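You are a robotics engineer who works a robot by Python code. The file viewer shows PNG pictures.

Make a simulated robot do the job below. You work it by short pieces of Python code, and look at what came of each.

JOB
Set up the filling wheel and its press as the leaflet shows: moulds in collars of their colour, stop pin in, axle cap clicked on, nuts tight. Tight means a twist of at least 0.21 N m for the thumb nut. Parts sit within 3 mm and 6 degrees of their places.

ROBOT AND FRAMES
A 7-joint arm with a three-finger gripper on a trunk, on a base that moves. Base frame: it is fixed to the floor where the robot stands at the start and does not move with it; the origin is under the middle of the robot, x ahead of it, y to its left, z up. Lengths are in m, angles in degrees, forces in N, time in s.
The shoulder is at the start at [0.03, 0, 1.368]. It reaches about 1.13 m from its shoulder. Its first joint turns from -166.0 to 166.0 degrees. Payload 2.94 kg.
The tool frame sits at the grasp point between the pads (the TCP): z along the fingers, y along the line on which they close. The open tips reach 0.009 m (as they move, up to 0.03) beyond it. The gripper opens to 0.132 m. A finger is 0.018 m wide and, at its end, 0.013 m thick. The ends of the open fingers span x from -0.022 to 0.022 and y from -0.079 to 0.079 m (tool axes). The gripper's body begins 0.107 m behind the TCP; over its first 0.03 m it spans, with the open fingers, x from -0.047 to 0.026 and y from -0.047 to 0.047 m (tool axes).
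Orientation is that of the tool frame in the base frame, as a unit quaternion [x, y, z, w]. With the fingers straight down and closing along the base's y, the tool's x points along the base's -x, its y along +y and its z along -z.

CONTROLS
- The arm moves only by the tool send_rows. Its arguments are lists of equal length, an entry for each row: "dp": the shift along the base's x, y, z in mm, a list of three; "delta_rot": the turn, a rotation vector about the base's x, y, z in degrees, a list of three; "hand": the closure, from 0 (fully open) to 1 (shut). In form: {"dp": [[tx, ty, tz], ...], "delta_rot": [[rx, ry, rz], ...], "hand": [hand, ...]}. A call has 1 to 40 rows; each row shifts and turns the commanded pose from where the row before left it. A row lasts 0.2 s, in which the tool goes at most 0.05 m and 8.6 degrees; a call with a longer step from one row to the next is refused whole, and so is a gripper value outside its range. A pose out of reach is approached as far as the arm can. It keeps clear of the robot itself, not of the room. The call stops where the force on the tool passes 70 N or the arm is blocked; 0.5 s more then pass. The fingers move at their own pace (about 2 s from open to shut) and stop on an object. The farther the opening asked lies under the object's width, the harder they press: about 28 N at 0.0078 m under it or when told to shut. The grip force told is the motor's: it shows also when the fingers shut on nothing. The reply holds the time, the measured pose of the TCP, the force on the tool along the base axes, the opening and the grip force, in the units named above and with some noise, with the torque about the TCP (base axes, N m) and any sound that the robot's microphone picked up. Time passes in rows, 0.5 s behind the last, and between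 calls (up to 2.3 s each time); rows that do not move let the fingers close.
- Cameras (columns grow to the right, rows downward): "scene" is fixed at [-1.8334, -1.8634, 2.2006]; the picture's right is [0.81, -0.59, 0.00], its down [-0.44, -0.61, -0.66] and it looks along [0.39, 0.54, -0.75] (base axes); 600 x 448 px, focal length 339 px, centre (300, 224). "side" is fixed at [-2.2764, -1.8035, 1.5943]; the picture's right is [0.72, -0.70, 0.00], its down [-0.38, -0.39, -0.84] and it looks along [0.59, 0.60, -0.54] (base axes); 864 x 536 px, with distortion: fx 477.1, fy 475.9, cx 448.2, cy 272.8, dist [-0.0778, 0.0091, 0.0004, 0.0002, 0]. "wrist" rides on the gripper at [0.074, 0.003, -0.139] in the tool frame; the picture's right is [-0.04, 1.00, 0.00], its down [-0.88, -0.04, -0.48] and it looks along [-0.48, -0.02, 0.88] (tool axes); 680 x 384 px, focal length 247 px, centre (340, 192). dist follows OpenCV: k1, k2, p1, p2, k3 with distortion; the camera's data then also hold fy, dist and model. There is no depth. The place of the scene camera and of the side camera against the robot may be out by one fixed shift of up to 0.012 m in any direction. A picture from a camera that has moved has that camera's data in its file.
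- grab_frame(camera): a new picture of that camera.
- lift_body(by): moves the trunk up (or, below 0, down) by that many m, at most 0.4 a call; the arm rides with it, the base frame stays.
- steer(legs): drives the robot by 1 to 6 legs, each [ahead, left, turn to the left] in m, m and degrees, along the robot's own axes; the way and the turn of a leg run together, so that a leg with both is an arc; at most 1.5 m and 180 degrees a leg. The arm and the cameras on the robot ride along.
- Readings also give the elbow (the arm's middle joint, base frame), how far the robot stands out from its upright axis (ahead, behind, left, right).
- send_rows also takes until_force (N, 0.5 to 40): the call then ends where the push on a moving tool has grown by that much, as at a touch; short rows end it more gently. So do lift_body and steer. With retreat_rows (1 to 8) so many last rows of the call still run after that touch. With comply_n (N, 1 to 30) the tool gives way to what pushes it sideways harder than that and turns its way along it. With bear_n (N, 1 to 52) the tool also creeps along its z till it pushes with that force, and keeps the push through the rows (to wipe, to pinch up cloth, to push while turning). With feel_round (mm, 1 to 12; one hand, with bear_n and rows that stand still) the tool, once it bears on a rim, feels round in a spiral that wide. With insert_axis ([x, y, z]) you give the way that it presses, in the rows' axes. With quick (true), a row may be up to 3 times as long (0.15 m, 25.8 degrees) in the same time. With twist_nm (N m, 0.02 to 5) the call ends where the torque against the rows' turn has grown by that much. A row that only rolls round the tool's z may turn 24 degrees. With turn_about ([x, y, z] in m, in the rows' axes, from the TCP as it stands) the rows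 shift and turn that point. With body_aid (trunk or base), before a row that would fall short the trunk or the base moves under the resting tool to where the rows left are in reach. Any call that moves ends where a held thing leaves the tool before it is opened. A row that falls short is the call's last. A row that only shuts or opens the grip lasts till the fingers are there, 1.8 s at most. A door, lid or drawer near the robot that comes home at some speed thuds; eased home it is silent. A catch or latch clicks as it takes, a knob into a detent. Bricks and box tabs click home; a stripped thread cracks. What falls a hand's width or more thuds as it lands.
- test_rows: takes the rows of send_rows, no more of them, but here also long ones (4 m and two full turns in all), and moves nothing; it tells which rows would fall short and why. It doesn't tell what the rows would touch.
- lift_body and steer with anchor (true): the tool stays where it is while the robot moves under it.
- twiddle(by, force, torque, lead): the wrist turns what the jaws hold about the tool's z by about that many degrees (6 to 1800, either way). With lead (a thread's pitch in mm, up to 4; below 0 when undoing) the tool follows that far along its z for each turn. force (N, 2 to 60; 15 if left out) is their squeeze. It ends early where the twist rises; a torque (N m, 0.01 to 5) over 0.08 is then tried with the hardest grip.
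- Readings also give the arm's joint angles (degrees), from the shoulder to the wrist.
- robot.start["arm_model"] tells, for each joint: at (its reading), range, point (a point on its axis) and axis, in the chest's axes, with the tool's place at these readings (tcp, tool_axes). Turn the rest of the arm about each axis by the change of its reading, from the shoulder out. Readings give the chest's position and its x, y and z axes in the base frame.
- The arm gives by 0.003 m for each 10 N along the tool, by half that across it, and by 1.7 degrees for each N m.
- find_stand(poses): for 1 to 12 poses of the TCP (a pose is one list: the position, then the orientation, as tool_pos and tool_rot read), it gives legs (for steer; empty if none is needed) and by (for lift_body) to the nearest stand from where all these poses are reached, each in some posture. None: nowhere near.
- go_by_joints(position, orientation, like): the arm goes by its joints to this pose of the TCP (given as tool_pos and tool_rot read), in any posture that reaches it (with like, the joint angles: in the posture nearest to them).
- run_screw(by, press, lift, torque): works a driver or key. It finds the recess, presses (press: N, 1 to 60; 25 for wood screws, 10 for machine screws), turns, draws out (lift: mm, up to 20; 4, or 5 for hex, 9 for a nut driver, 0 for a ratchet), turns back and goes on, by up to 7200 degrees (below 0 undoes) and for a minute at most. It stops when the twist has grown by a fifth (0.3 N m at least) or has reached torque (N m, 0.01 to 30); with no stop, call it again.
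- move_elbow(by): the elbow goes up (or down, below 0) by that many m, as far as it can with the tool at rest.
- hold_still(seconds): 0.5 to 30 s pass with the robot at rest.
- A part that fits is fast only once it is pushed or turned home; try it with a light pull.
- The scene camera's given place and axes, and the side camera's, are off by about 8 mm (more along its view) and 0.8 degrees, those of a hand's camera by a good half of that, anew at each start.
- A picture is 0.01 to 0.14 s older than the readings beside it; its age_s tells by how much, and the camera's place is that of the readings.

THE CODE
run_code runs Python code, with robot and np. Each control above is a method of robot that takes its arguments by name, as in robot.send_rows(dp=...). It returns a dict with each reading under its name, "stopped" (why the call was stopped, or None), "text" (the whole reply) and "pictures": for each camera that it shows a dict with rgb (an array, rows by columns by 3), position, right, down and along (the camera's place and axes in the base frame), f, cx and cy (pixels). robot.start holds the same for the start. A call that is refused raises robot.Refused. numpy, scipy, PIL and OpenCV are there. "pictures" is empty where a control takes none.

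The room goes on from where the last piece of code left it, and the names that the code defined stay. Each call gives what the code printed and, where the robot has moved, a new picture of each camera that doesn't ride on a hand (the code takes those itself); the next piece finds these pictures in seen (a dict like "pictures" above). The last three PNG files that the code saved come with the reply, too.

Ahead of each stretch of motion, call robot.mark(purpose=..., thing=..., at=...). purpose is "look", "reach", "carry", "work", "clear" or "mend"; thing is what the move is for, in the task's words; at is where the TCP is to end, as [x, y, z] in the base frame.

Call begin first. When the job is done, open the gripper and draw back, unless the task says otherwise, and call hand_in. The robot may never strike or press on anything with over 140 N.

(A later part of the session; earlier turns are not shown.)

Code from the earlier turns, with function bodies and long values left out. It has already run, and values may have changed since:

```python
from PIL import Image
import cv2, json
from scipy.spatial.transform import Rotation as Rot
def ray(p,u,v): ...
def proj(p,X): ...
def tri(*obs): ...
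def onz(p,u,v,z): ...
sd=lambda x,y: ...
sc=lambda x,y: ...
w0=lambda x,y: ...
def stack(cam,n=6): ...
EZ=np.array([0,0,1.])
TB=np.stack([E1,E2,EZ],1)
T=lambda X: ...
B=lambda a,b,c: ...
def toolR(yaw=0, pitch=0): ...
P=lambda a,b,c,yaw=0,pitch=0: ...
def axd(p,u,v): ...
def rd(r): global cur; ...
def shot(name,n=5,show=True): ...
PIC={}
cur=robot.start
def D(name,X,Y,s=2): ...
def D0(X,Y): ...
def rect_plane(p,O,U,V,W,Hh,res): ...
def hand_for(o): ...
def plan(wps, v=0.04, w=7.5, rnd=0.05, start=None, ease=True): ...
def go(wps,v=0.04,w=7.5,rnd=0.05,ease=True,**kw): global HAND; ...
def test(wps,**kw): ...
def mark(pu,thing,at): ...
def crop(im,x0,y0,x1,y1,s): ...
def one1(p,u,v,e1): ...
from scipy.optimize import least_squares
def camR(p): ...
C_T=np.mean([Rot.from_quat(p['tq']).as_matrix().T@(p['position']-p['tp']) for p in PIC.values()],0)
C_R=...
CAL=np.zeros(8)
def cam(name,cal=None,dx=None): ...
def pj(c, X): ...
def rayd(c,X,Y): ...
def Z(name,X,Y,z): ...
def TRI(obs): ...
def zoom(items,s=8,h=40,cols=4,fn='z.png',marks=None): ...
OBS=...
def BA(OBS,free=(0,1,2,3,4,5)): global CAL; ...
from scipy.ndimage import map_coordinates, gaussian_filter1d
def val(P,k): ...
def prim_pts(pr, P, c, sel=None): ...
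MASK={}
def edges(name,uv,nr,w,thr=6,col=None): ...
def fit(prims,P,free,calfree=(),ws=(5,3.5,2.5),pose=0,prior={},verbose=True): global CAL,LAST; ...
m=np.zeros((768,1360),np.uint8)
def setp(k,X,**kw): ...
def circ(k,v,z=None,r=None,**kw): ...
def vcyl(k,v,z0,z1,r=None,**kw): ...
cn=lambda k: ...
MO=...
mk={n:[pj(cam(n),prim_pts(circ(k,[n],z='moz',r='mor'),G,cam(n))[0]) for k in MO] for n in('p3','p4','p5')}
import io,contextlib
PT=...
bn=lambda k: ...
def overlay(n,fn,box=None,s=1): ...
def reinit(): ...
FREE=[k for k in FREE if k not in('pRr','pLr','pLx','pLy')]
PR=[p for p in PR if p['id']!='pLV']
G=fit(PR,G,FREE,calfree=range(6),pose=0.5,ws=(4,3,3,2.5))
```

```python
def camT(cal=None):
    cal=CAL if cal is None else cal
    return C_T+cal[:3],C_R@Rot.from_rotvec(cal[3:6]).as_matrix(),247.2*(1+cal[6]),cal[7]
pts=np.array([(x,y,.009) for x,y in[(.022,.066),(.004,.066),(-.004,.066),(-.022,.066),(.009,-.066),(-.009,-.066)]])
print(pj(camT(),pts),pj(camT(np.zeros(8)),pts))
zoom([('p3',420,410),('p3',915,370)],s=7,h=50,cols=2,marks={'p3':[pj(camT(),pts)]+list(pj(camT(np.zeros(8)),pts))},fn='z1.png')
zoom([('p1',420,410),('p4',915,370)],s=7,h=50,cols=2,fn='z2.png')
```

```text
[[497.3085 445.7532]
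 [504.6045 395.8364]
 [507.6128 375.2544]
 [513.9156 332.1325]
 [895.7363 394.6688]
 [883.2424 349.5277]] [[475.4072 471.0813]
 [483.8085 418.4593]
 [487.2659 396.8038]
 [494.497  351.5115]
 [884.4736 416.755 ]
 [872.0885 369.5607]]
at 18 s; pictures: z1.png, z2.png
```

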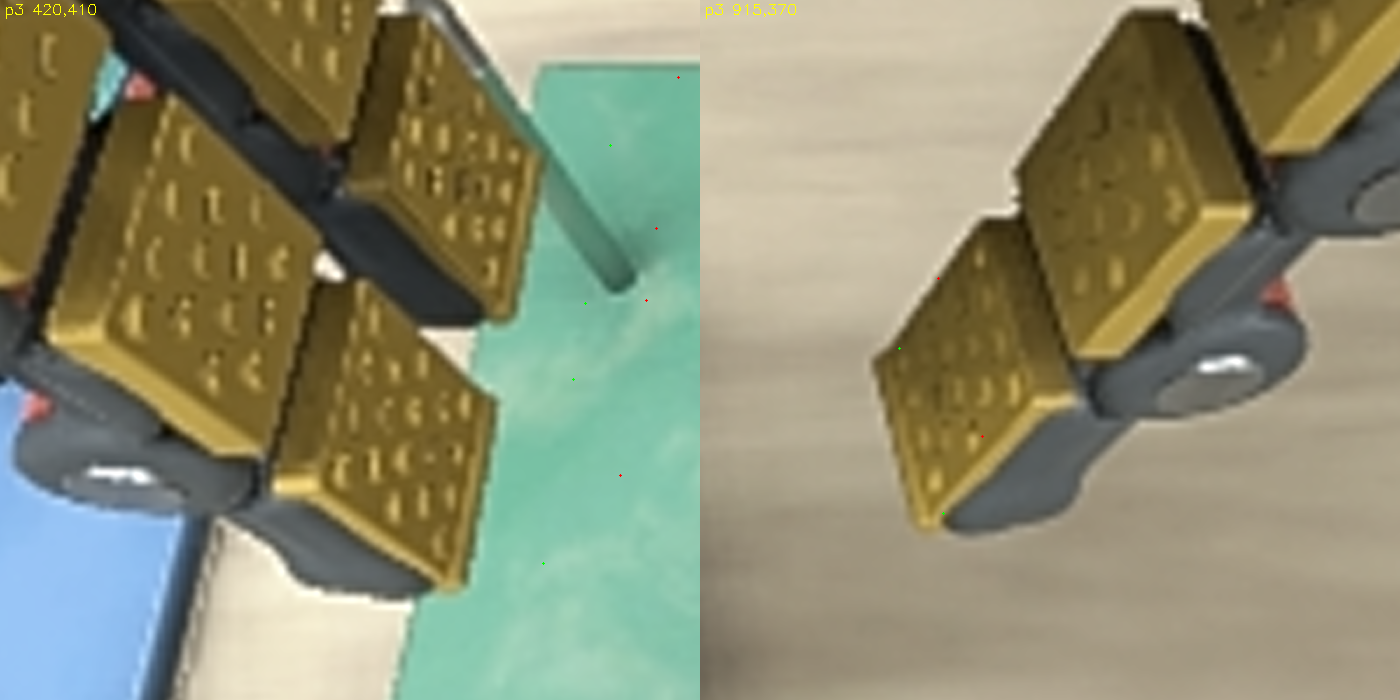

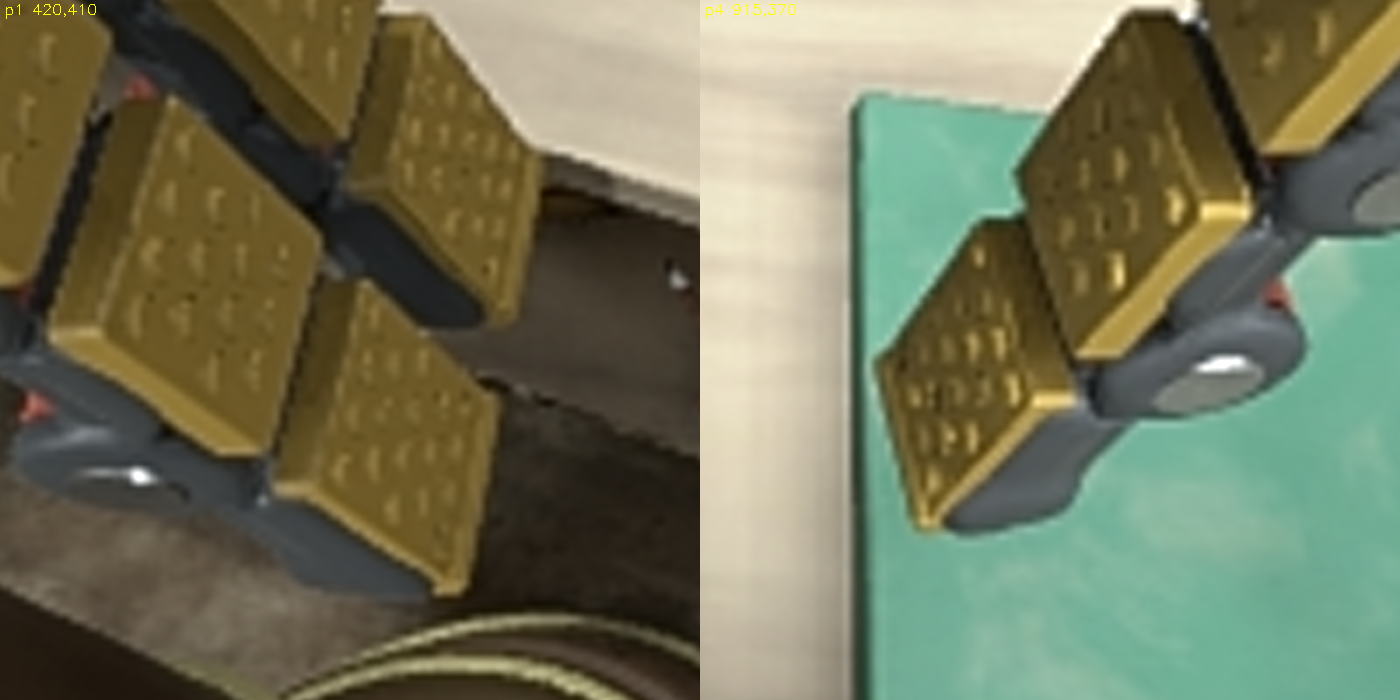

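```python
FOBS=np.array([(452.3,478.6),(462.3,423.7),(466.9,401.4),(475.1,354.6),(878.1,420.9),(864.4,373.7)])
def fing_res(cal,q):
    # q: half gap, tip z, finger width, outer x
    hg,tz,fw,ox=np.array([.066,.009,.018,.022])+q*np.array([.001,.001,.001,.0007])
    P=np.array([(ox,hg,tz),(ox-fw,hg,tz),(-ox+fw,hg,tz),(-ox,hg,tz),(fw/2,-hg,tz),(-fw/2,-hg,tz)])
    return np.r_[(pj(camT(cal),P)-FOBS).ravel()/.7,q]
sig=np.array([.004]*3+[.008]*3+[.01,.02])
s=least_squares(lambda x:np.r_[fing_res(np.r_[x[:6]*sig[:6],0,0],x[6:]),x[:6]],np.zeros(10));print(s.x[:6]*sig[:6],s.x[6:],s.fun[:12].round(1))
def BA2(OBS,free=range(6),ps=(.0007,.0015),planes=()):
    global CAL
    names=sorted({n for o in OBS.values() for n in o});keys=list(OBS);free=list(free);nf=len(free);nn=6*len(names)
    X0=np.array([TRI(OBS[k]) for k in keys])
    def un(x):
        cal=np.zeros(8);cal[free]=x[:nf]*sig[free];dx=x[nf:nf+nn].reshape(-1,6)*np.array([ps[0]]*3+[ps[1]]*3);return cal,dx,X0+x[nf+nn+4:].reshape(-1,3)*.001
    def f(x):
        cal,dx,X=un(x);cs={n:cam(n,cal,dx[i]) for i,n in enumerate(names)};pl=[]
        for g in planes: z=np.array([X[keys.index(k)][2] for k in g]);pl+=list((z-z.mean())/.0005)
        return np.r_[np.concatenate([(pj(cs[n],X[i])-np.array(q))/.8 for i,k in enumerate(keys) for n,q in OBS[k].items()]),x[:nf+nn],pl,fing_res(cal,x[nf+nn:nf+nn+4])]
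    s=least_squares(f,np.zeros(nf+nn+4+3*len(keys)),loss='soft_l1',f_scale=1.5);cal,dx,X=un(s.x);CAL=cal
    cov=np.linalg.inv(s.jac.T@s.jac);print('cost',s.cost,'cal',cal,'sd',np.sqrt(np.diag(cov))[:nf]*sig[free],'fing',s.x[nf+nn:nf+nn+4]);j=0
    for i,n in enumerate(names): print(n,(dx[i,:3]*1000).round(1),np.degrees(dx[i,3:]).round(2))
    for i,k in enumerate(keys):
        m=2*len(OBS[k]);print(k,X[i],s.fun[j:j+m].round(1),end=' | ');j+=m
    print();return dict(zip(keys,X))
OBS['pink2']={'p5':(846,737),'p4':(409,486)}
PT=BA2(OBS,planes=[('cNL','cNR','cFR','cFL'),('mint','blue','yel2','pink2'),('bh','bh2','bcorner')])
PT=BA2(OBS,free=range(8),planes=[('cNL','cNR','cFR','cFL'),('mint','blue','yel2','pink2'),('bh','bh2','bcorner')])
```

```text
[-0.0023 -0.0038  0.0032 -0.0051 -0.0046  0.0005] [ 0.5673 -0.2026 -0.0247  0.0797] [ 0.5 -0.3  0.2  0.4 -0.5 -0.3 -0.2  0.1 -0.8  0.8  0.8 -0.8]
cost 41.55194363923243 cal [-0.0025 -0.0055  0.0035 -0.0039  0.0044  0.002   0.      0.    ] sd [0.001  0.0004 0.002  0.0034 0.0021 0.0013] fing [ 0.4386 -0.1854 -0.0211  0.0906]
p0 [-0.1  0.3  0.2] [ 0.07 -0.02  0.05]
p1 [-0.  0.  0.] [0.   0.   0.01]
p3 [ 0.5 -0.  -0.1] [ 0.02 -0.05  0.04]
p4 [-0.   0.  -0.6] [-0.02  0.08 -0.04]
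p5 [-0.4 -0.3  0.4] [-0.02 -0.   -0.07]
sock [ 0.7934 -0.8001  0.8421] [ 0.   0.1 -0.  -0.1] | axle [ 0.8344 -0.8021  0.8987] [ 0.1  0.3 -0.  -0.4] | postR [ 0.9179 -0.912   0.9403] [ 0.   0.1 -0.  -0.1] | cNL [ 0.7137 -0.6577  0.8313] [-1.3 -1.5  1.   1.1] | cNR [ 0.7038 -0.9363  0.8317] [-0.  -1.4 -0.2  1.5] | cFR [ 0.9811 -0.9468  0.832 ] [ 1.3 -0.  -1.2  0.3] | cFL [ 0.9899 -0.6677  0.8316] [ 0.   1.   0.1 -1.1] | spring [ 0.9151 -0.3868  0.9049] [-0.1  0.6  0.3 -0.3] | bh [ 0.8048 -0.043   0.8455] [-0.2  1.9  1.2 -0.8] | bh2 [ 0.8078 -0.1519  0.8458] [ 1.3  0.8 -0.5 -0.9] | cap [0.9195 0.0649 0.8341] [-0.1  0.3  0.2 -0.2] | pin [ 0.6773 -0.1792  0.8898] [ 0.2 -0.6 -0.7  0.2] | bcorner [ 0.7805 -0.1756  0.845 ] [-1.6 -0.5  0.9  0.7] | red [ 0.5832 -0.0418  0.8339] [ 0.3  0.3 -0.   0.  -0.8 -0.3] | mint [ 0.8248 -0.5306  0.8504] [ 0.8  0.2 -0.9 -0. ] | blue [ 0.8283 -0.4358  0.8495] [-1.2  0.6  1.8 -1.2] | yel2 [ 0.7245 -0.5538  0.8502] [ 0.4  0.1 -0.4 -0. ] | slA [ 0.9184 -0.4761  0.8976] [-0.  -0.3  0.   0.3] | pink2 [ 0.773  -0.3391  0.85  ] [ -1.2   0.7   0.3 -10.9] | 
cost 41.31668985029742 cal [-0.0022 -0.0055  0.0034 -0.0055  0.0042  0.002   0.0018 -0.001 ] sd [0.0014 0.0004 0.0021 0.0046 0.0023 0.0014 0.0067 0.0015] fing [ 0.4217 -0.1824 -0.0136  0.1039]
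p0 [-0.1  0.3  0.2] [ 0.08 -0.02  0.05]
p1 [-0.  0. -0.] [-0.    0.    0.01]
p3 [ 0.5 -0.1 -0. ] [ 0.02 -0.05  0.03]
p4 [-0.   0.1 -0.8] [-0.01  0.07 -0.03]
p5 [-0.4 -0.3  0.5] [-0.02 -0.   -0.07]
sock [ 0.7939 -0.8002  0.8414] [ 0.   0.1 -0.  -0.1] | axle [ 0.8349 -0.8022  0.8982] [ 0.1  0.4 -0.  -0.4] | postR [ 0.9182 -0.9122  0.9403] [ 0.   0.1 -0.  -0.1] | cNL [ 0.7141 -0.6576  0.8308] [-1.5 -1.6  1.1  1.2] | cNR [ 0.704  -0.9365  0.8313] [ 0.1 -1.2 -0.3  1.4] | cFR [ 0.9819 -0.9471  0.8315] [ 1.3 -0.  -1.2  0.3] | cFL [ 0.9908 -0.6677  0.8311] [-0.1  1.   0.2 -1.2] | spring [ 0.9153 -0.3868  0.9049] [-0.1  0.7  0.3 -0.3] | bh [ 0.8051 -0.0425  0.8452] [-0.1  2.   1.1 -0.9] | bh2 [ 0.8082 -0.1516  0.8455] [ 1.2  0.9 -0.4 -0.9] | cap [0.9198 0.0651 0.8344] [-0.1  0.3  0.2 -0.2] | pin [ 0.6775 -0.179   0.8897] [ 0.2 -0.7 -0.8  0.3] | bcorner [ 0.7808 -0.1753  0.8448] [-1.8 -0.4  1.   0.7] | red [ 0.5837 -0.042   0.8345] [ 0.3  0.3 -0.   0.1 -0.8 -0.4] | mint [ 0.8253 -0.5305  0.8499] [ 0.8  0.2 -0.9 -0. ] | blue [ 0.8288 -0.4355  0.8491] [-1.1  0.6  1.6 -1.2] | yel2 [ 0.7249 -0.5536  0.8498] [ 0.4 -0.  -0.4  0.1] | slA [ 0.9188 -0.4759  0.8974] [-0.  -0.2  0.   0.2] | pink2 [ 0.7732 -0.3389  0.8496] [ -1.2   0.7   0.2 -10.6] |
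at 18 s; pictures: none, as the robot has not moved
```

```python
OBS['pink2']={'p5':(846,737),'p4':(409,478)}
with contextlib.redirect_stdout(io.StringIO()): PT=BA2(OBS,planes=[('cNL','cNR','cFR','cFL'),('mint','blue','yel2','pink2'),('bh','bh2','bcorner')])
def fit(prims,P,free,calfree=(),ws=(5,3.5,2.5),pose=0,prior={},verbose=True):
    global CAL,LAST,DX
    P=dict(P);calfree=list(calfree);names=sorted({n for pr in prims for n in pr['v']});cal0=CAL.copy()
    nf=len(free);nc=len(calfree);npz=6*len(names) if pose else 0
    x=np.r_[[P[k]*1000 for k in free],cal0[calfree]/sig[calfree],np.zeros(npz),np.zeros(4 if nc else 0)]
    def un(x):
        Q=dict(P);Q.update({k:x[i]/1000 for i,k in enumerate(free)});cal=cal0.copy();cal[calfree]=x[nf:nf+nc]*sig[calfree]
        dx=x[nf+nc:nf+nc+npz].reshape(-1,6)*np.array([.0003]*3+[.0007]*3)*pose if pose else None
        return Q,{n:cam(n,cal,None if dx is None else dx[i]) for i,n in enumerate(names)},cal
    for w in ws:
        Q,cs,cal=un(x);M=[]
        for pr in prims:
            for n in pr['v']:
                X,Tn,sel=prim_pts(pr,Q,cs[n])
                if len(X)==0: continue
                uv=pj(cs[n],X);t=pj(cs[n],X+1e-4*Tn)-uv;t/=np.linalg.norm(t,axis=1,keepdims=True);nr=np.stack([-t[:,1],t[:,0]],1)
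                e,ok=edges(n,uv,nr,min(w,pr.get('wmax',99)),pr.get('thr',6),pr.get('col'));sel=sel.copy();sel[np.where(sel)[0][~ok]]=False
                if ok.any(): M.append((pr,n,sel,e[ok],nr[ok]))
        def f(x):
            Q,cs,cal=un(x)
            r=np.concatenate([((pj(cs[n],prim_pts(pr,Q,cs[n],sel)[0])-e)*nr).sum(1)*pr.get('w',1)/.7 for pr,n,sel,e,nr in M])
            r=np.sign(r)*np.sqrt(2*(np.sqrt(1+r*r)-1))
            return np.r_[r,x[nf:nf+nc+npz]*1.5,[(Q[k]-m)/s for k,(m,s) in prior.items()],(x[:nf]-np.array([P[k]*1000 for k in free]))/100,fing_res(cal,x[-4:])*2 if nc else []]
        s=least_squares(f,x,max_nfev=15);x=s.x
    Q,cs,cal=un(x);CAL=cal;sdv=np.sqrt(np.diag(np.linalg.inv(s.jac.T@s.jac)));LAST={};j=0;rep=[]
    for pr,n,sel,e,nr in M:
        LAST.setdefault(n,[]).append(pj(cs[n],prim_pts(pr,Q,cs[n],sel)[0]));r=s.fun[j:j+len(e)]*.7/pr.get('w',1);j+=len(e);rep.append('%s/%s:%d:%.2f'%(pr.get('id',pr['t']),n,len(e),np.sqrt(np.median(r*r))*1.48))
    if verbose:
        print(' '.join('%s=%.4f(%.1f)'%(k,Q[k],sdv[i]) for i,k in enumerate(free)));print(' '.join(rep))
        if nc: print('cost',s.cost,'cal',cal,'sd',sdv[nf:nf+nc]*sig[calfree],'fing',x[-4:])
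        if pose: print({n:(x[nf+nc:nf+nc+npz].reshape(-1,6)[i]*pose*np.array([.3]*3+[.04]*3)).round(2) for i,n in enumerate(names)})
    return Q
G.update(plz=PT['cNL'][2],moz=PT['mint'][2],brz=PT['bh'][2],slz=PT['slA'][2])
with contextlib.redirect_stdout(io.StringIO()): reinit()
for k in('cNL','cNR','cFR','cFL'): setp(k,PT[k])
setp('slB',Z('p4',726,299,G['slz']));setp('bh',PT['bh']);setp('bh2',PT['bh2']);setp('bh1',Z('p5',520,256,G['brz']))
for k,q in dict(b1=(668,489),b2=(731,441),b3=(536,228),b4=(481,260)).items(): setp(k,Z('p5',*q,G['brz']))
G=fit(PR,G,FREE,calfree=range(6),pose=2,ws=(5,4,3,2.5))
```

```text
cNLx=0.7121(0.6) cNLy=-0.6574(0.5) cNRx=0.7021(0.6) cNRy=-0.9378(0.6) cFLx=0.9904(0.9) cFLy=-0.6674(0.6) cFRx=0.9811(1.0) cFRy=-0.9473(0.7) sockx=0.7928(0.6) socky=-0.7999(0.4) axlex=0.8341(0.6) axley=-0.8016(0.4) pRx=0.9203(0.8) pRy=-0.9137(0.6) slAx=0.9178(0.7) slAy=-0.4762(0.4) slBx=0.9197(0.7) slBy=-0.5463(0.4) sprx=0.9148(0.7) spry=-0.3864(0.5) pinx=0.6777(0.5) piny=-0.1808(0.7) bhx=0.8042(0.7) bhy=-0.0462(1.1) bh2x=0.8071(0.6) bh2y=-0.1541(0.8) bh1x=0.8017(0.8) bh1y=0.0617(1.5) mint1x=0.8254(0.6) mint1y=-0.5302(0.4) blue1x=0.8275(0.7) blue1y=-0.4368(0.5) yel2x=0.7262(0.6) yel2y=-0.5545(0.4) yel1x=0.6728(0.5) yel1y=-0.3481(0.6) pink1x=0.6355(0.9) pink1y=-0.5194(0.5) pink2x=0.7720(0.6) pink2y=-0.3410(0.5) mint2x=0.9978(1.0) mint2y=-0.5365(0.5) blue2x=1.0014(1.0) blue2y=-0.3174(0.8) b1x=0.7798(0.6) b2x=0.8356(0.7) b3x=0.8287(0.8) b4x=0.7722(0.8) plz=0.8318(1.3) sockz=0.8391(1.3) sockr=0.0087(0.1) sockri=0.0056(0.1) axler=0.0059(0.1) slz=0.8978(1.2) slr=0.0098(0.1) slri=0.0045(0.1) sprz=0.9054(1.2) sprr=0.0154(0.1) pinr=0.0073(0.1) brz=0.8476(1.4) bhr=0.0203(0.1) bh2r=0.0046(0.1) moz=0.8500(1.3) mor=0.0295(0.1)
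plN/p3:24:0.26 plN/p4:22:0.55 plF/p3:24:0.52 plF/p4:12:0.52 plR/p3:23:0.35 plR/p4:24:0.19 plL/p3:12:0.29 plL/p4:22:0.91 sock/p3:14:0.72 sock/p4:11:0.86 sock/p3:16:0.39 sock/p4:11:1.21 axleV/p3:17:0.16 axleV/p4:19:0.19 pRV/p3:20:0.48 pRV/p4:20:0.37 slA/p3:10:0.37 slA/p4:10:0.47 slA/p3:12:0.44 slA/p4:12:0.28 slAV/p3:19:0.23 slAV/p4:20:0.44 slB/p4:10:0.35 slB/p4:12:0.39 slBV/p4:20:0.42 spr/p4:32:1.57 spr/p5:25:0.56 sprV/p4:19:0.38 sprV/p5:20:0.88 pinV/p4:20:0.27 pinV/p5:20:0.37 bh/p4:32:0.21 bh/p5:32:0.23 bh2/p4:12:0.24 bh2/p5:12:0.25 bh1/p5:12:0.23 brF/p4:18:0.36 brF/p5:24:0.13 brN/p4:15:0.46 brN/p5:24:0.51 mint1/p3:28:1.10 mint1/p4:31:0.76 blue1/p3:27:0.73 blue1/p4:30:0.71 yel2/p3:28:1.58 yel2/p4:31:0.87 yel1/p4:31:0.87 pink1/p4:8:0.54 pink2/p4:11:0.57 pink2/p5:15:0.44 mint2/p4:31:0.54 blue2/p3:29:1.50 blue2/p4:29:1.48
cost 272.73686034208845 cal [-0.0031 -0.0053  0.0035 -0.0005  0.0031  0.0014  0.      0.    ] sd [0.0005 0.0002 0.001  0.0013 0.001  0.0006] fing [ 0.3781 -0.1166 -0.0849 -0.0004]
{'p3': array([ 0.17, -0.16,  0.64,  0.04, -0.02, -0.01]), 'p4': array([-0.03,  0.28, -0.47,  0.01,  0.02,  0.02]), 'p5': array([-0.14, -0.13, -0.18, -0.01,  0.01, -0.03])}
at 18 s; pictures: none, as the robot has not moved
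```

```python
G['trz']=.824;G['sprr']=.0154
pr=[circ('slA',['p3','p4'],z='trz',r='slr',side='near',lim=.4,n=32),circ('slB',['p4'],z='trz',r='slr',side='near',lim=.4,n=32),circ('spr',['p3','p4','p5'],z='trz',side='near',lim=.4,n=32)]
G=fit(pr,G,['trz'])
setp('sp',Z('p5',748.5,378,.836),r=.018,ri=.0063)
G=fit([circ('sp',['p5'],n=40),circ('sp',['p5'],r='spri',n=16),circ('sp',['p5'],z='trz',side='near',lim=.6,n=40,wmax=2.5)],G,['spx','spy','spr','spri'],ws=(3,2))
print('near bottom of spacer', Z('p5',750,406,G['trz']), 'far top', Z('p5',748,354,.836))
for k,q in dict(peg1=(716.5,349),peg2=(777,408)).items(): print(k,Z('p5',*q,G['trz']))
print('cap',TRI(OBS['cap']),Z('p5',633,219,G['trz']),'nut1',Z('p5',642,265,.836),'nut2',Z('p5',514,222,.836),'hub',TRI({'p5':(310,441),'p1':(142,113)}),'red',PT['red'])
print('tray edge',Z('p5',700,256,.828),Z('p5',860,395,.828),Z('p5',840,435,.828),'table back',Z('p4',900,235,.82),Z('p4',1300,265,.82),Z('p5',700,125,.82),Z('p5',980,345,.82))
zoom([('p5',748,378),('p5',633,212),('p5',642,268),('p5',514,224)],s=9,h=19,cols=4,marks=LAST)
```

```text
trz=0.8235(0.2)
slA/p3:10:1.70 slA/p4:12:0.56 slB/p4:11:0.98 spr/p3:9:1.91 spr/p4:12:0.87 spr/p5:12:1.54
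spx=0.8833(0.1) spy=-0.1412(0.1) spr=0.0201(0.1) spri=0.0066(0.2)
sp/p5:40:0.42 sp/p5:16:0.57 sp/p5:11:1.18
near bottom of spacer [ 0.8727 -0.1564  0.8235] far top [ 0.8962 -0.1251  0.836 ]
peg1 [ 0.8853 -0.1008  0.8235]
peg2 [ 0.8879 -0.1703  0.8235]
cap [0.9185 0.0635 0.8342] [0.9158 0.0615 0.8235] nut1 [ 0.8834 -0.0003  0.836 ] nut2 [0.8201 0.1139 0.836 ] hub [ 0.6163 -0.0193  0.8693] red [ 0.5831 -0.0418  0.8338]
tray edge [ 0.9347 -0.0174  0.828 ] [ 0.9438 -0.2021  0.828 ] [ 0.9075 -0.2158  0.828 ] table back [ 1.0848 -0.7144  0.82  ] [ 1.093  -1.0937  0.82  ] [1.0592 0.1375 0.82  ] [ 1.0623 -0.2297  0.82  ]
at 18 s; pictures: z.png
```

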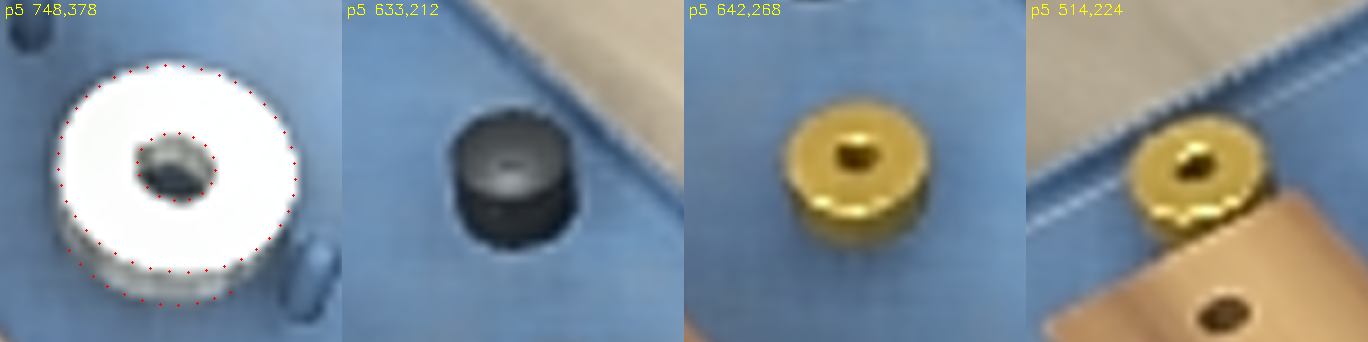

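```python
def toolplane(n,x,y0,y1,z0,z1,res=.0002,grid=True):
    ys=np.arange(y0,y1,res if y1>y0 else -res);zs=np.arange(z0,z1,res)
    Pn=np.stack(np.broadcast_arrays(x,ys[None,:],zs[:,None]),-1);uv=(pj(camT(),Pn)/2-.5).astype(np.float32)
    im=cv2.remap(PIC[n]['rgb'][::-1,::-1].copy(),uv[...,0],uv[...,1],cv2.INTER_CUBIC)
    for y in np.arange(-.2,.2,.01):
        i=int(abs(y-y0)/res)
        if min(y0,y1)<=y<max(y0,y1) and i<im.shape[1]: im[::4,i]=(255,0,0);cv2.putText(im,'%d'%round(y*1000),(i+1,12),0,.35,(255,0,0))
    for z in np.arange(-.2,.2,.01):
        i=int((z-z0)/res)
        if 0<=i<im.shape[0]: im[i,::4]=(255,0,0);cv2.putText(im,'%d'%round(z*1000),(1,i-2),0,.35,(255,0,0))
    return im
Image.fromarray(np.hstack([toolplane('p3',.022,.11,.0,-.115,.03),toolplane('p3',.009,0,-.11,-.115,.03)])).save('f.png')
```

```text
at 18 s; pictures: f.png
```

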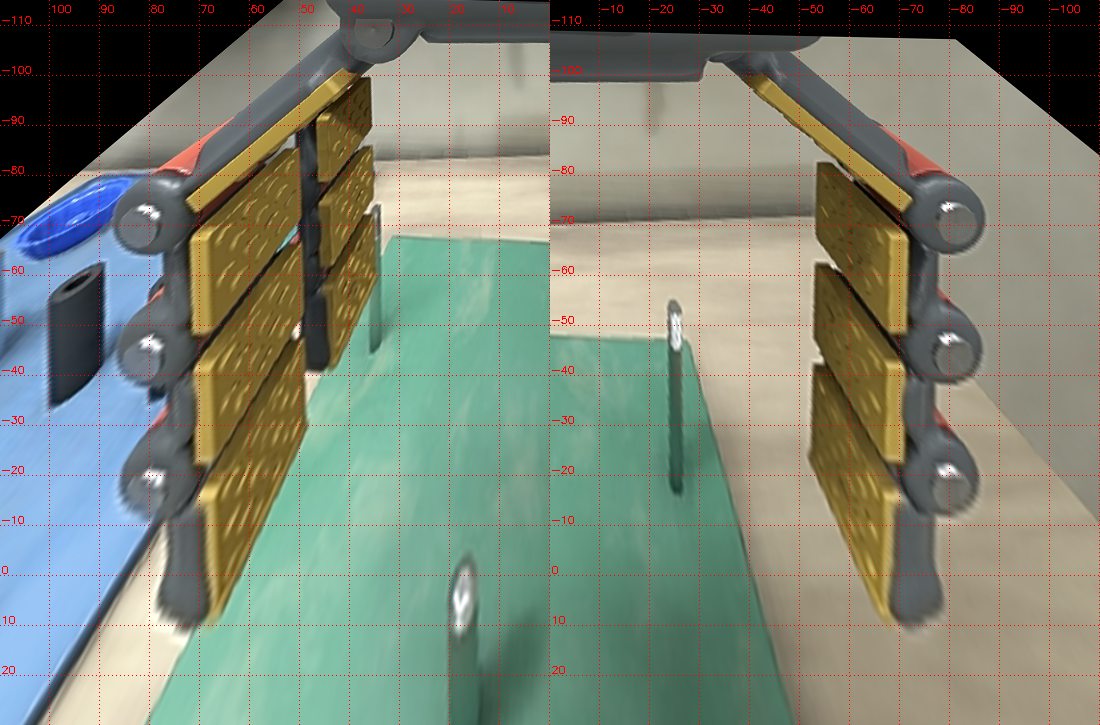

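```python
def tipz(o): return -0.108+np.sqrt(0.0576**2-(o/2-0.0215)**2)+0.081
def fmask(o,x0=.024):
    m=np.zeros((768,1360),np.uint8);c=camT();tz=tipz(o);h=o/2
    def box(xs,ys,zs):
        Pn=np.array([(x,y,z) for x in xs for y in ys for z in zs]);cv2.fillConvexPoly(m,cv2.convexHull(pj(c,Pn).astype(np.int32)),1)
    for xs,sg in(((.0035,.0228),1),((-.0228,-.0035),1),((-.0098,.0098),-1)):
        box(xs,(sg*(h-.0008),sg*(h+.014)),(tz+.001,tz-.025));box((xs[0]-.002,xs[1]+.002),(sg*h,sg*(h+.021)),(tz-.02,tz-.09))
        Pn=np.array([(x,sg*y,z) for x in xs for y,z in((h,tz-.085),(h+.021,tz-.088),(.025,-.1),(.045,-.112))]);cv2.fillConvexPoly(m,cv2.convexHull(pj(c,Pn).astype(np.int32)),1)
    m[:105,150:1140]=1
    return m
def shot(name,n=6,show=True):
    global cur
    p=stack('wrist',n);p['tp']=np.array(cur['tool_pos']);p['tq']=np.array(cur['tool_rot']);p['name']=name;p['open']=cur['opening'];PIC[name]=p
    Rt=camR(p)@C_R.T;tp=p['position']-Rt@C_T;p['TP']=T(tp);p['TR']=TB.T@Rt
    cur=dict(cur);cur['tool_pos']=tp;cur['tool_rot']=Rot.from_matrix(Rt).as_quat();MASK[name]=fmask(p['open'])
    z=p['TR'][:,2];print(name,'TCP',p['TP'],'lean',np.degrees(z[:2]).round(2),'yaw %.2f'%np.degrees(np.arctan2(-p['TR'][1,0],-p['TR'][0,0])),'vs reading',((tp-p['tp'])*1000).round(1))
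    if show: Image.fromarray(p['rgb'][::-1,::-1]).resize((1360,768),Image.LANCZOS).save(name+'.png')
    return p
def intool(n,X): p=PIC[n];return p['TR'].T@(np.asarray(X)-p['TP'])
def fromtool(n,x): p=PIC[n];return p['TP']+p['TR']@np.asarray(x)
XY=lambda k:np.array([G[k+'x'],G[k+'y']])
mark('reach','spacer',(G['spx'],G['spy'],0.858))
go([((G['spx']-.01,G['spy']-.005,0.95),toolR(85),hand_for(.052)),((G['spx'],G['spy'],0.895),toolR(90))])
shot('s1')
```

```text
t=19.8 TCP [ 0.8818 -0.143   0.8945] F [-0.1537  0.3693  0.3   ] M [0.0315 0.0023 0.    ] open 0.0523 grip 0.0 stop None
   ["joints allow a turn about the tool's z of: [240.0, -100.0]"]
s1 TCP [ 0.883  -0.1424  0.8935] lean [ 0.1  -0.38] yaw 90.35 vs reading [ 1.4  0.1 -1. ]
at 20 s; pictures: scene, side, s1.png
```

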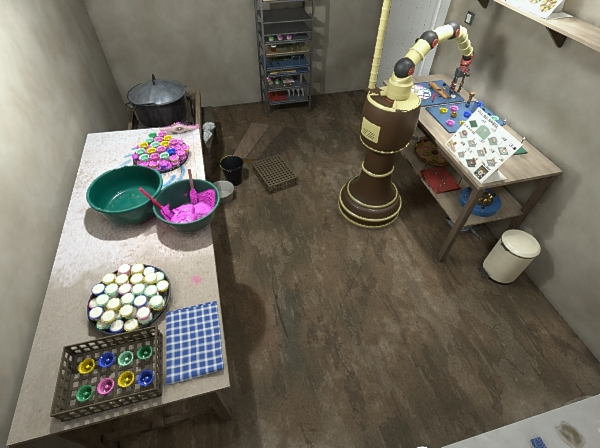

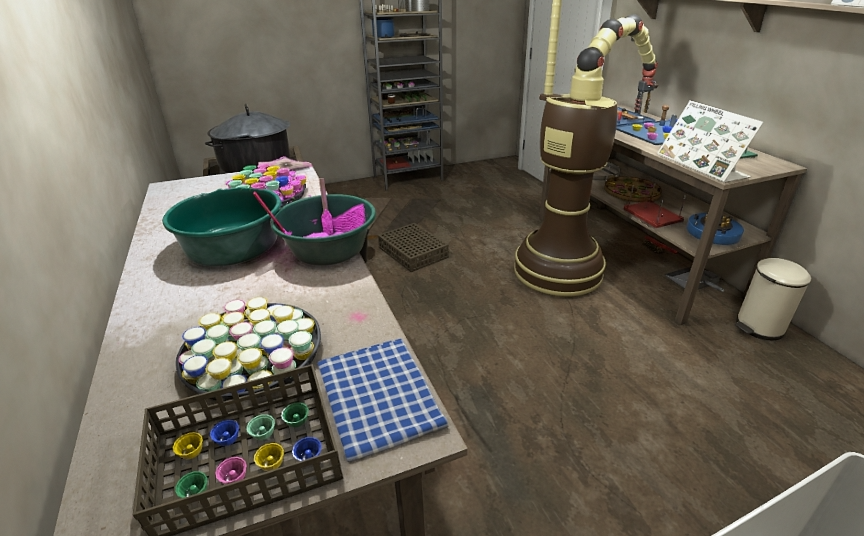

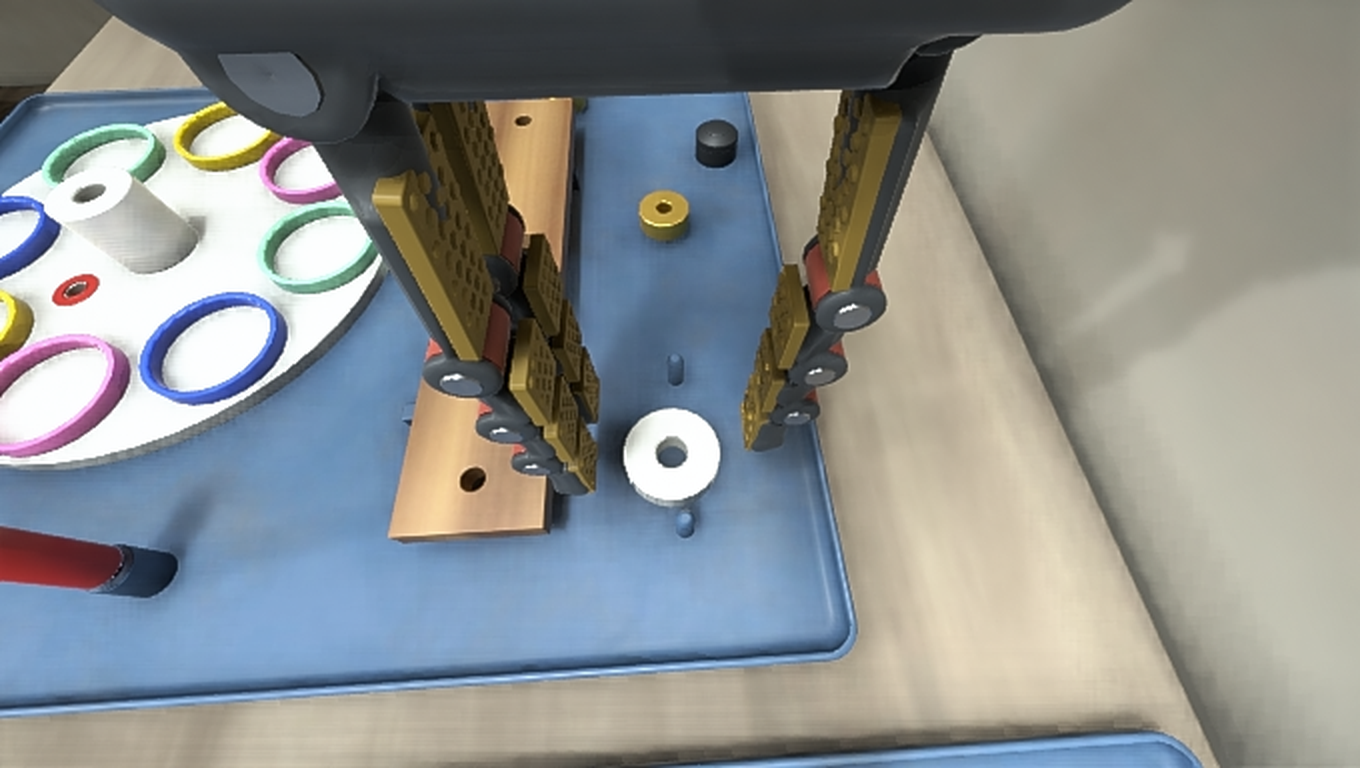

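```python
X=TRI({'p5':(748.5,378),'s1':(671.5,453)});print('spacer',X,[(pj(cam(n),X)) for n in('p5','s1')]);setp('sp',X)
setp('n1',TRI({'p5':(642,265),'s1':(664,208)}),r=.0125,ri=.0035);setp('cap',TRI({'p5':(633,208),'s1':(716,132),'p4':(62,277)}),r=.012)
setp('hub',TRI({'p5':(310,441),'s1':(89,192)}),r=.018,ri=.0065);setp('red',TRI({'p5':(313,516),'s1':(76,290)}),r=.0095,ri=.005)
for k in('n1','cap','hub','red'): print(k,G[k+'x'],G[k+'y'],G[k+'z'])
cols={'blue':{'p5':(458,481),'s1':(213,346)},'pink':{'p5':(380,569),'s1':(45,392)},'mintF':{'p5':(224,436),'s1':(102,155)}}
for k,o in cols.items(): print(k,TRI(o))
G['whR']=.082;G['wha']=np.arctan2(G['redy']-G['huby'],G['redx']-G['hubx'])/10;G['coz']=.842;G['cor']=.0265;G['cori']=.0225;G['whz']=.833;G['whr']=.111
def collar(i,v,hub='hub',ang='wha',**kw):
    return dict(t='circ',id='co%d'%i,x=lambda P:P[hub+'x']+P['whR']*np.cos(P[ang]*10+i*np.pi/4),y=lambda P:P[hub+'y']+P['whR']*np.sin(P[ang]*10+i*np.pi/4),v=v,**kw)
LAST={n:[pj(cam(n),prim_pts(pr,G,cam(n))[0]) for pr in [collar(i,[n],z='coz',r='cor') for i in range(8)]+[circ('hub',[n]),circ('hub',[n],z='whz',r='whr',n=100),circ('cap',[n],n=20),circ('n1',[n],n=20),circ('sp',[n])]] for n in('p5','s1')}
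overlay('p5','o.png',(100,150,800,700),2);overlay('s1','o2.png',(0,80,760,540),2)
```

```text
spacer [ 0.8829 -0.1409  0.8346] [array([748.4554, 377.9314]), array([671.498 , 453.1512])]
n1 0.8827988113791716 -0.0012375161958734784 0.8374678512889377
cap 0.9161305247496468 0.05941310825056538 0.8380837028089845
hub 0.6125980683166996 -0.013592467757040799 0.8672379373381705
red 0.5820214400711609 -0.040509418013035474 0.8305885585122612
blue [ 0.671  -0.0806  0.8355]
pink [ 0.6068 -0.1028  0.8357]
mintF [0.5527 0.0544 0.8361]
at 20 s; pictures: o.png, o2.png
```

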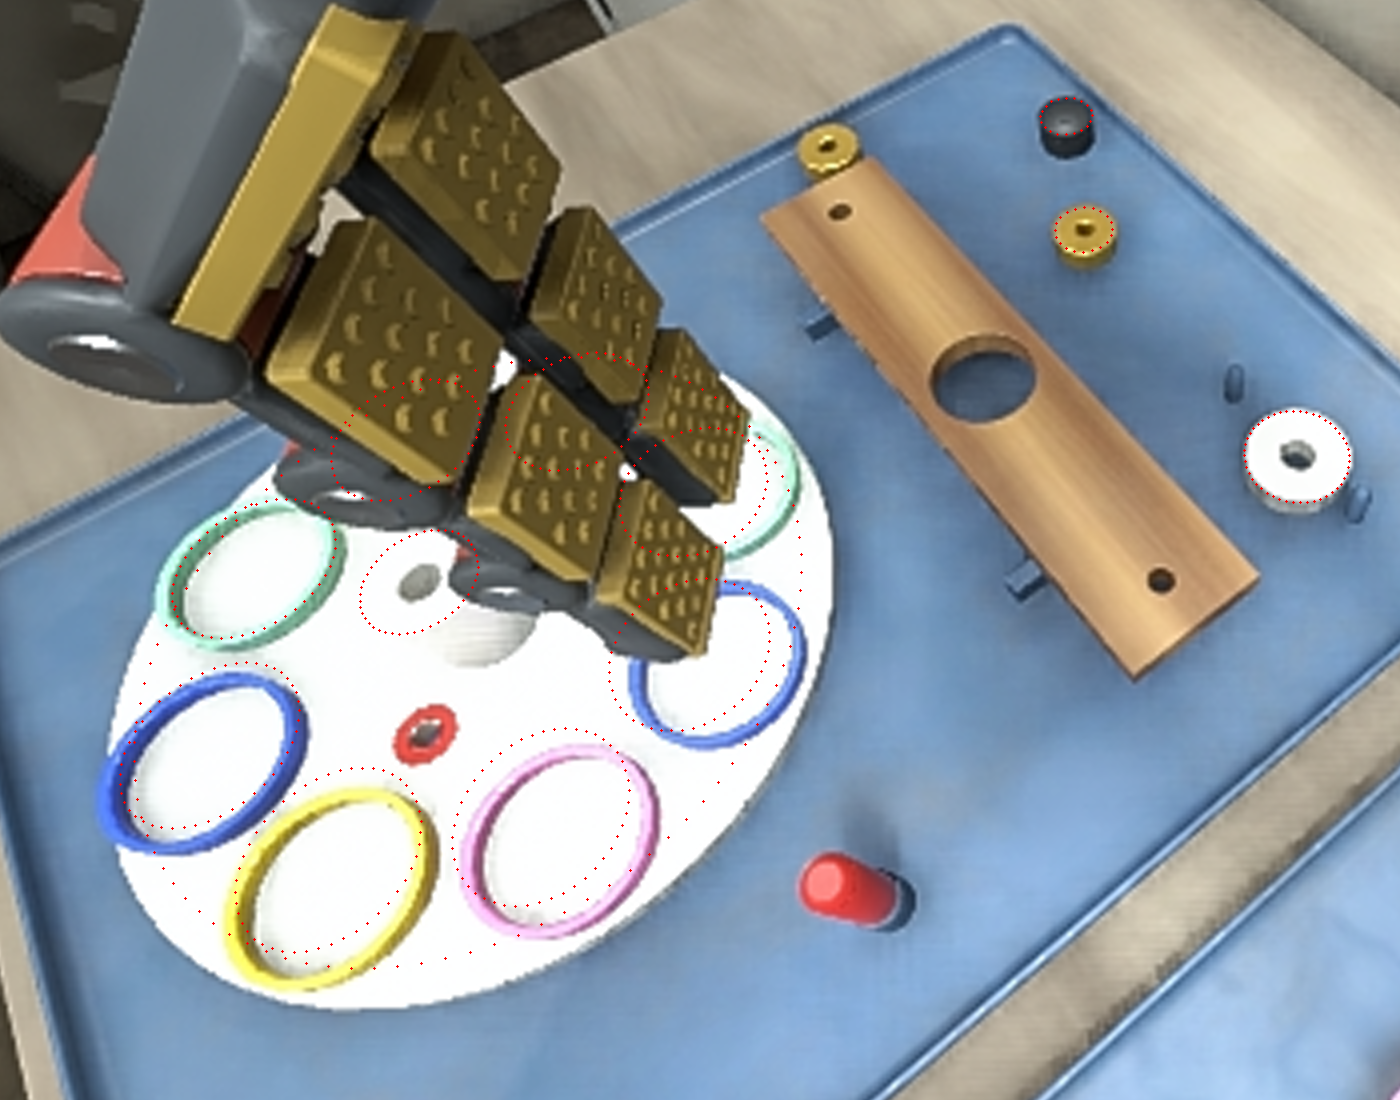

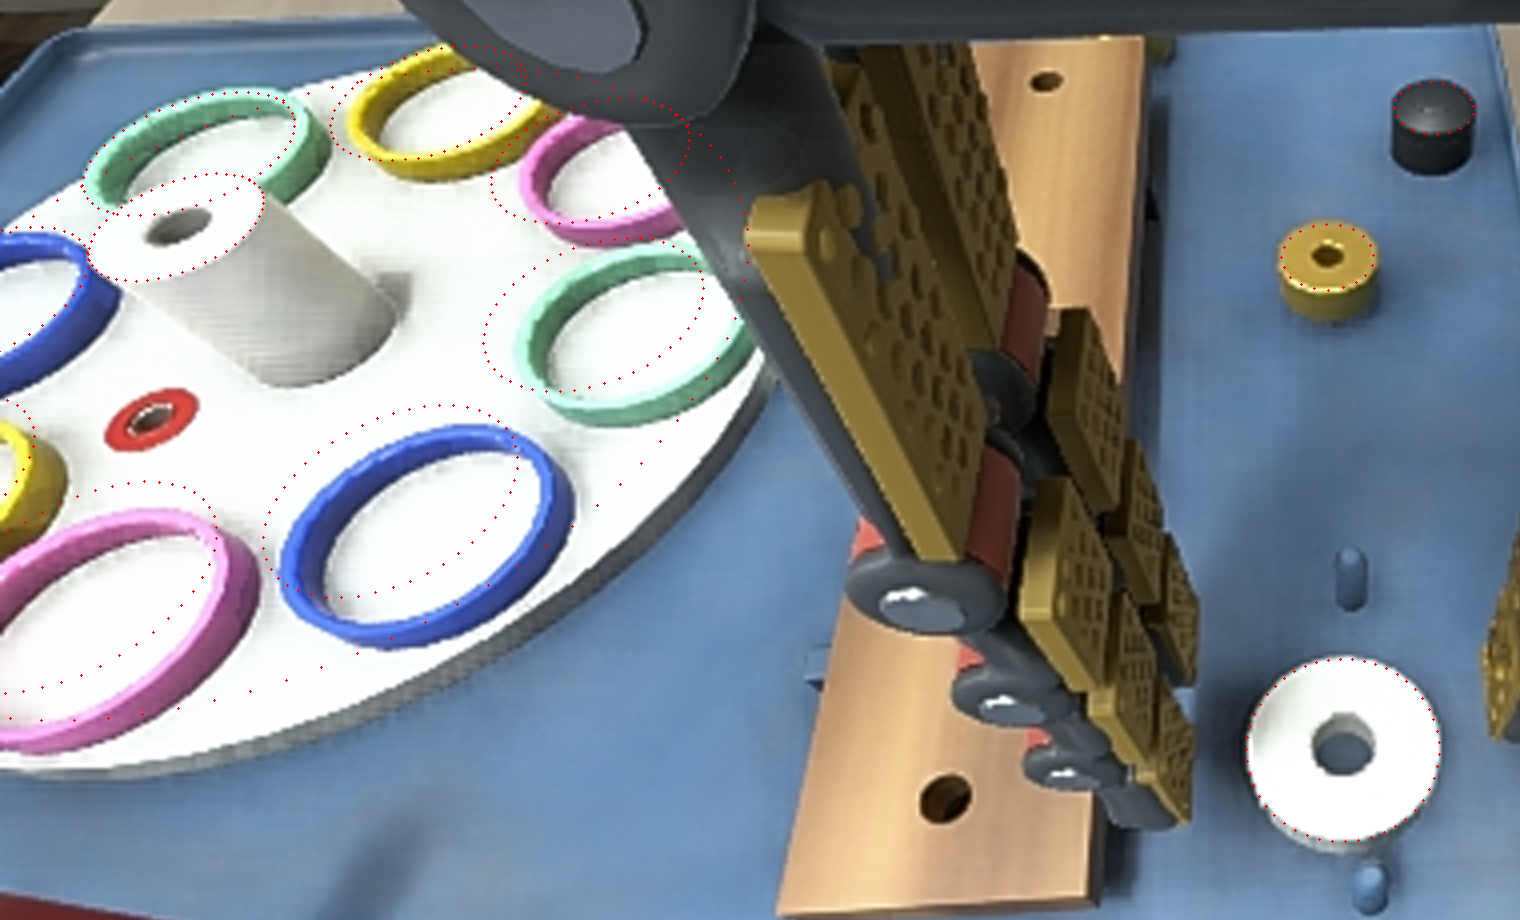

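```python
G.update(whR=.0895,whz=.830,coz=.8385,cor=.027,cori=.024,whr=.119,n1r=.0135,whz0=.8235)
def wheel_prims(v,hub='hub',ang='wha',dz=0.,idx=range(8),disc=True):
    zc=lambda k:(lambda P:P[k]+val(P,dz))
    pr=[]
    for i in idx:
        pr+=[collar(i,v,hub,ang,z=zc('coz'),r='cor',side='far',lim=.1,n=28),collar(i,v,hub,ang,z=zc('whz'),r='cor',side='near',lim=.3,n=28),collar(i,v,hub,ang,z=zc('whz'),r='cori',side='far',lim=.5,n=28),collar(i,v,hub,ang,z=zc('coz'),r='cori',side='near',lim=.3,n=28)]
    pr+=[circ(hub,v,z=zc('hubz'),r='hubri',n=16),dict(t='circ',id='red',x=lambda P:P[hub+'x']+P['redR']*np.cos(P[ang]*10),y=lambda P:P[hub+'y']+P['redR']*np.sin(P[ang]*10),z=zc('redz'),r='redr',v=v,n=20)]
    if disc: pr.append(circ(hub,v,z=zc('whz'),r='whr',n=90,wmax=3.5))
    return pr
G['redR']=.041
PW=wheel_prims(['p5','s1'])+[vcyl('hub',['s1'],.84,.86)]
G=fit(PW,G,['hubx','huby','hubz','hubr','hubri','wha','whR','coz','whz','cor','cori','whr','redR','redz','redr'],ws=(6,4,3),verbose=False)
PS=[circ('sp',['p5','s1'],n=40),circ('sp',['p5','s1'],r='spri',n=16),circ('n1',['p5','s1'],side='far',n=24),circ('n1',['p5','s1'],r='n1ri',n=10),circ('n1',['p5','s1'],z='trz',side='near',lim=.4,n=24),
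    circ('cap',['p5','s1'],z='trz',side='near',lim=.1,n=24),circ('cap',['p5','s1'],side='far',lim=.1,n=24),vcyl('pin',['s1'],.845,.86),circ('bh2',['s1'],z='brz',n=16),circ('bh1',['s1'],z='brz',r='bh2r',n=12),circ('sp',['p5','s1'],z='trz',side='near',lim=.7,n=40,wmax=2.5)]
F2=['hubx','huby','hubz','hubr','hubri','wha','whR','coz','whz','cor','cori','whr','redR','redz','redr','spx','spy','spz','spr','spri','n1x','n1y','n1z','n1r','n1ri','capx','capy','capz','capr','trz']
G=fit(PR+PW+PS,G,FREE+F2,calfree=range(6),pose=2,ws=(4,3,2.5))
print('spacer in tool',intool('s1',[G['spx'],G['spy'],G['spz']]))
overlay('s1','o2.png',(0,80,760,540),2)
```

```text
cNLx=0.7120(0.5) cNLy=-0.6573(0.4) cNRx=0.7022(0.6) cNRy=-0.9380(0.6) cFLx=0.9906(0.8) cFLy=-0.6674(0.6) cFRx=0.9812(0.9) cFRy=-0.9473(0.6) sockx=0.7928(0.5) socky=-0.7998(0.4) axlex=0.8340(0.6) axley=-0.8016(0.4) pRx=0.9203(0.7) pRy=-0.9138(0.5) slAx=0.9178(0.6) slAy=-0.4760(0.4) slBx=0.9196(0.6) slBy=-0.5462(0.4) sprx=0.9150(0.4) spry=-0.3861(0.4) pinx=0.6774(0.3) piny=-0.1801(0.4) bhx=0.8041(0.4) bhy=-0.0456(0.6) bh2x=0.8070(0.3) bh2y=-0.1536(0.5) bh1x=0.8015(0.4) bh1y=0.0624(0.8) mint1x=0.8254(0.5) mint1y=-0.5301(0.4) blue1x=0.8274(0.5) blue1y=-0.4366(0.5) yel2x=0.7261(0.4) yel2y=-0.5544(0.4) yel1x=0.6726(0.4) yel1y=-0.3479(0.5) pink1x=0.6353(0.9) pink1y=-0.5193(0.5) pink2x=0.7719(0.4) pink2y=-0.3407(0.4) mint2x=0.9978(0.8) mint2y=-0.5363(0.5) blue2x=1.0015(0.7) blue2y=-0.3170(0.7) b1x=0.7797(0.4) b2x=0.8354(0.4) b3x=0.8286(0.5) b4x=0.7720(0.5) plz=0.8314(1.2) sockz=0.8387(1.2) sockr=0.0089(0.1) sockri=0.0055(0.1) axler=0.0059(0.1) slz=0.8978(1.1) slr=0.0098(0.1) slri=0.0045(0.1) sprz=0.9044(1.0) sprr=0.0156(0.1) pinr=0.0073(0.0) brz=0.8476(1.0) bhr=0.0204(0.1) bh2r=0.0047(0.1) moz=0.8499(1.1) mor=0.0295(0.1) hubx=0.6123(0.5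) huby=-0.0139(0.6) hubz=0.8676(1.0) hubr=0.0175(0.1) hubri=0.0065(0.1) wha=-0.2418(0.1) whR=0.0892(0.2) coz=0.8389(1.0) whz=0.8310(1.0) cor=0.0288(0.1) cori=0.0261(0.1) whr=0.1213(0.2) redR=0.0411(0.1) redz=0.8311(1.0) redr=0.0103(0.1) spx=0.8829(0.4) spy=-0.1411(0.5) spz=0.8358(1.1) spr=0.0201(0.1) spri=0.0067(0.1) n1x=0.8826(0.4) n1y=-0.0008(0.8) n1z=0.8374(1.1) n1r=0.0133(0.2) n1ri=0.0039(0.1) capx=0.9151(0.5) capy=0.0580(0.9) capz=0.8395(1.1) capr=0.0128(0.2) trz=0.8258(1.1)
plN/p3:24:0.28 plN/p4:21:0.47 plF/p3:24:0.52 plF/p4:12:0.44 plR/p3:23:0.36 plR/p4:24:0.20 plL/p3:12:0.36 plL/p4:22:1.05 sock/p3:14:0.67 sock/p4:12:0.57 sock/p3:16:0.38 sock/p4:11:1.31 axleV/p3:16:0.16 axleV/p4:19:0.18 pRV/p3:20:0.49 pRV/p4:20:0.34 slA/p3:10:0.38 slA/p4:10:0.45 slA/p3:12:0.42 slA/p4:12:0.28 slAV/p3:19:0.23 slAV/p4:20:0.44 slB/p4:10:0.36 slB/p4:12:0.38 slBV/p4:20:0.43 spr/p4:30:1.55 spr/p5:24:0.28 sprV/p4:19:0.19 sprV/p5:20:0.40 pinV/p4:20:0.29 pinV/p5:20:0.29 bh/p4:32:0.22 bh/p5:32:0.22 bh2/p4:12:0.27 bh2/p5:12:0.30 bh1/p5:12:0.34 brF/p4:18:0.39 brF/p5:24:0.14 brN/p4:15:0.39 brN/p5:24:0.61 mint1/p3:28:1.11 mint1/p4:31:0.76 blue1/p3:27:0.71 blue1/p4:30:0.69 yel2/p3:28:1.57 yel2/p4:31:0.90 yel1/p4:31:0.86 pink1/p4:8:0.57 pink2/p4:12:0.79 pink2/p5:15:0.60 mint2/p4:31:0.53 blue2/p3:29:1.52 blue2/p4:28:1.43 co0/p5:14:0.25 co0/p5:12:0.19 co0/s1:5:0.20 co0/p5:10:0.33 co0/p5:12:0.33 co0/s1:3:0.62 co1/p5:13:0.19 co1/s1:5:0.28 co1/p5:11:0.23 co1/s1:11:0.34 co1/p5:9:0.21 co1/s1:6:0.42 co1/p5:11:0.83 co1/s1:10:0.43 co2/p5:6:0.42 co2/s1:14:0.34 co2/p5:12:0.32 co2/s1:12:0.40 co2/p5:3:0.52 co2/s1:10:0.47 co2/p5:12:0.59 co2/s1:12:0.32 co3/p5:1:1.10 co3/s1:5:0.19 co3/p5:8:0.29 co3/s1:5:0.38 co3/s1:4:0.32 co3/s1:3:0.40 co5/s1:4:0.62 co5/s1:4:0.27 co5/s1:2:0.70 co5/s1:2:0.77 co6/p5:9:0.52 co6/s1:13:0.68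 co6/p5:9:0.14 co6/s1:8:0.38 co6/p5:8:0.29 co6/s1:9:0.16 co6/p5:1:1.26 co6/s1:3:1.44 co7/p5:13:0.30 co7/s1:2:0.29 co7/p5:11:0.47 co7/s1:7:0.26 co7/p5:9:0.47 co7/s1:2:0.24 co7/p5:11:0.44 co7/s1:6:0.81 hub/p5:4:0.16 hub/s1:16:0.58 red/p5:20:0.37 red/s1:20:0.35 hub/p5:62:0.47 hub/s1:31:0.60 hubV/s1:20:0.56 sp/p5:40:0.29 sp/s1:40:0.28 sp/p5:16:0.44 sp/s1:16:0.27 n1/p5:12:0.49 n1/s1:12:0.45 n1/p5:10:0.75 n1/s1:10:0.46 n1/p5:9:1.05 n1/s1:8:0.79 cap/p5:11:0.57 cap/s1:12:0.46 cap/p5:11:0.53 cap/s1:12:0.28 pinV/s1:20:0.31 bh2/s1:16:0.28 bh1/s1:4:0.13 sp/p5:10:0.49 sp/s1:8:0.37
cost 399.190425465273 cal [-0.0031 -0.0055  0.0034 -0.0007  0.0043  0.0014  0.      0.    ] sd [0.0004 0.0001 0.0009 0.0007 0.0007 0.0006] fing [ 0.3952 -0.1196 -0.0778  0.0175]
{'p3': array([ 0.22, -0.23,  0.45,  0.01, -0.01, -0.02]), 'p4': array([-0.14,  0.33, -0.44, -0.02,  0.03, -0.  ]), 'p5': array([-0.06,  0.1 , -0.16,  0.01,  0.03, -0.04]), 's1': array([-0.02, -0.2 ,  0.15,  0.02,  0.03,  0.05])}
spacer in tool [-0.0017  0.0002  0.0577]
at 20 s; pictures: o2.png
```

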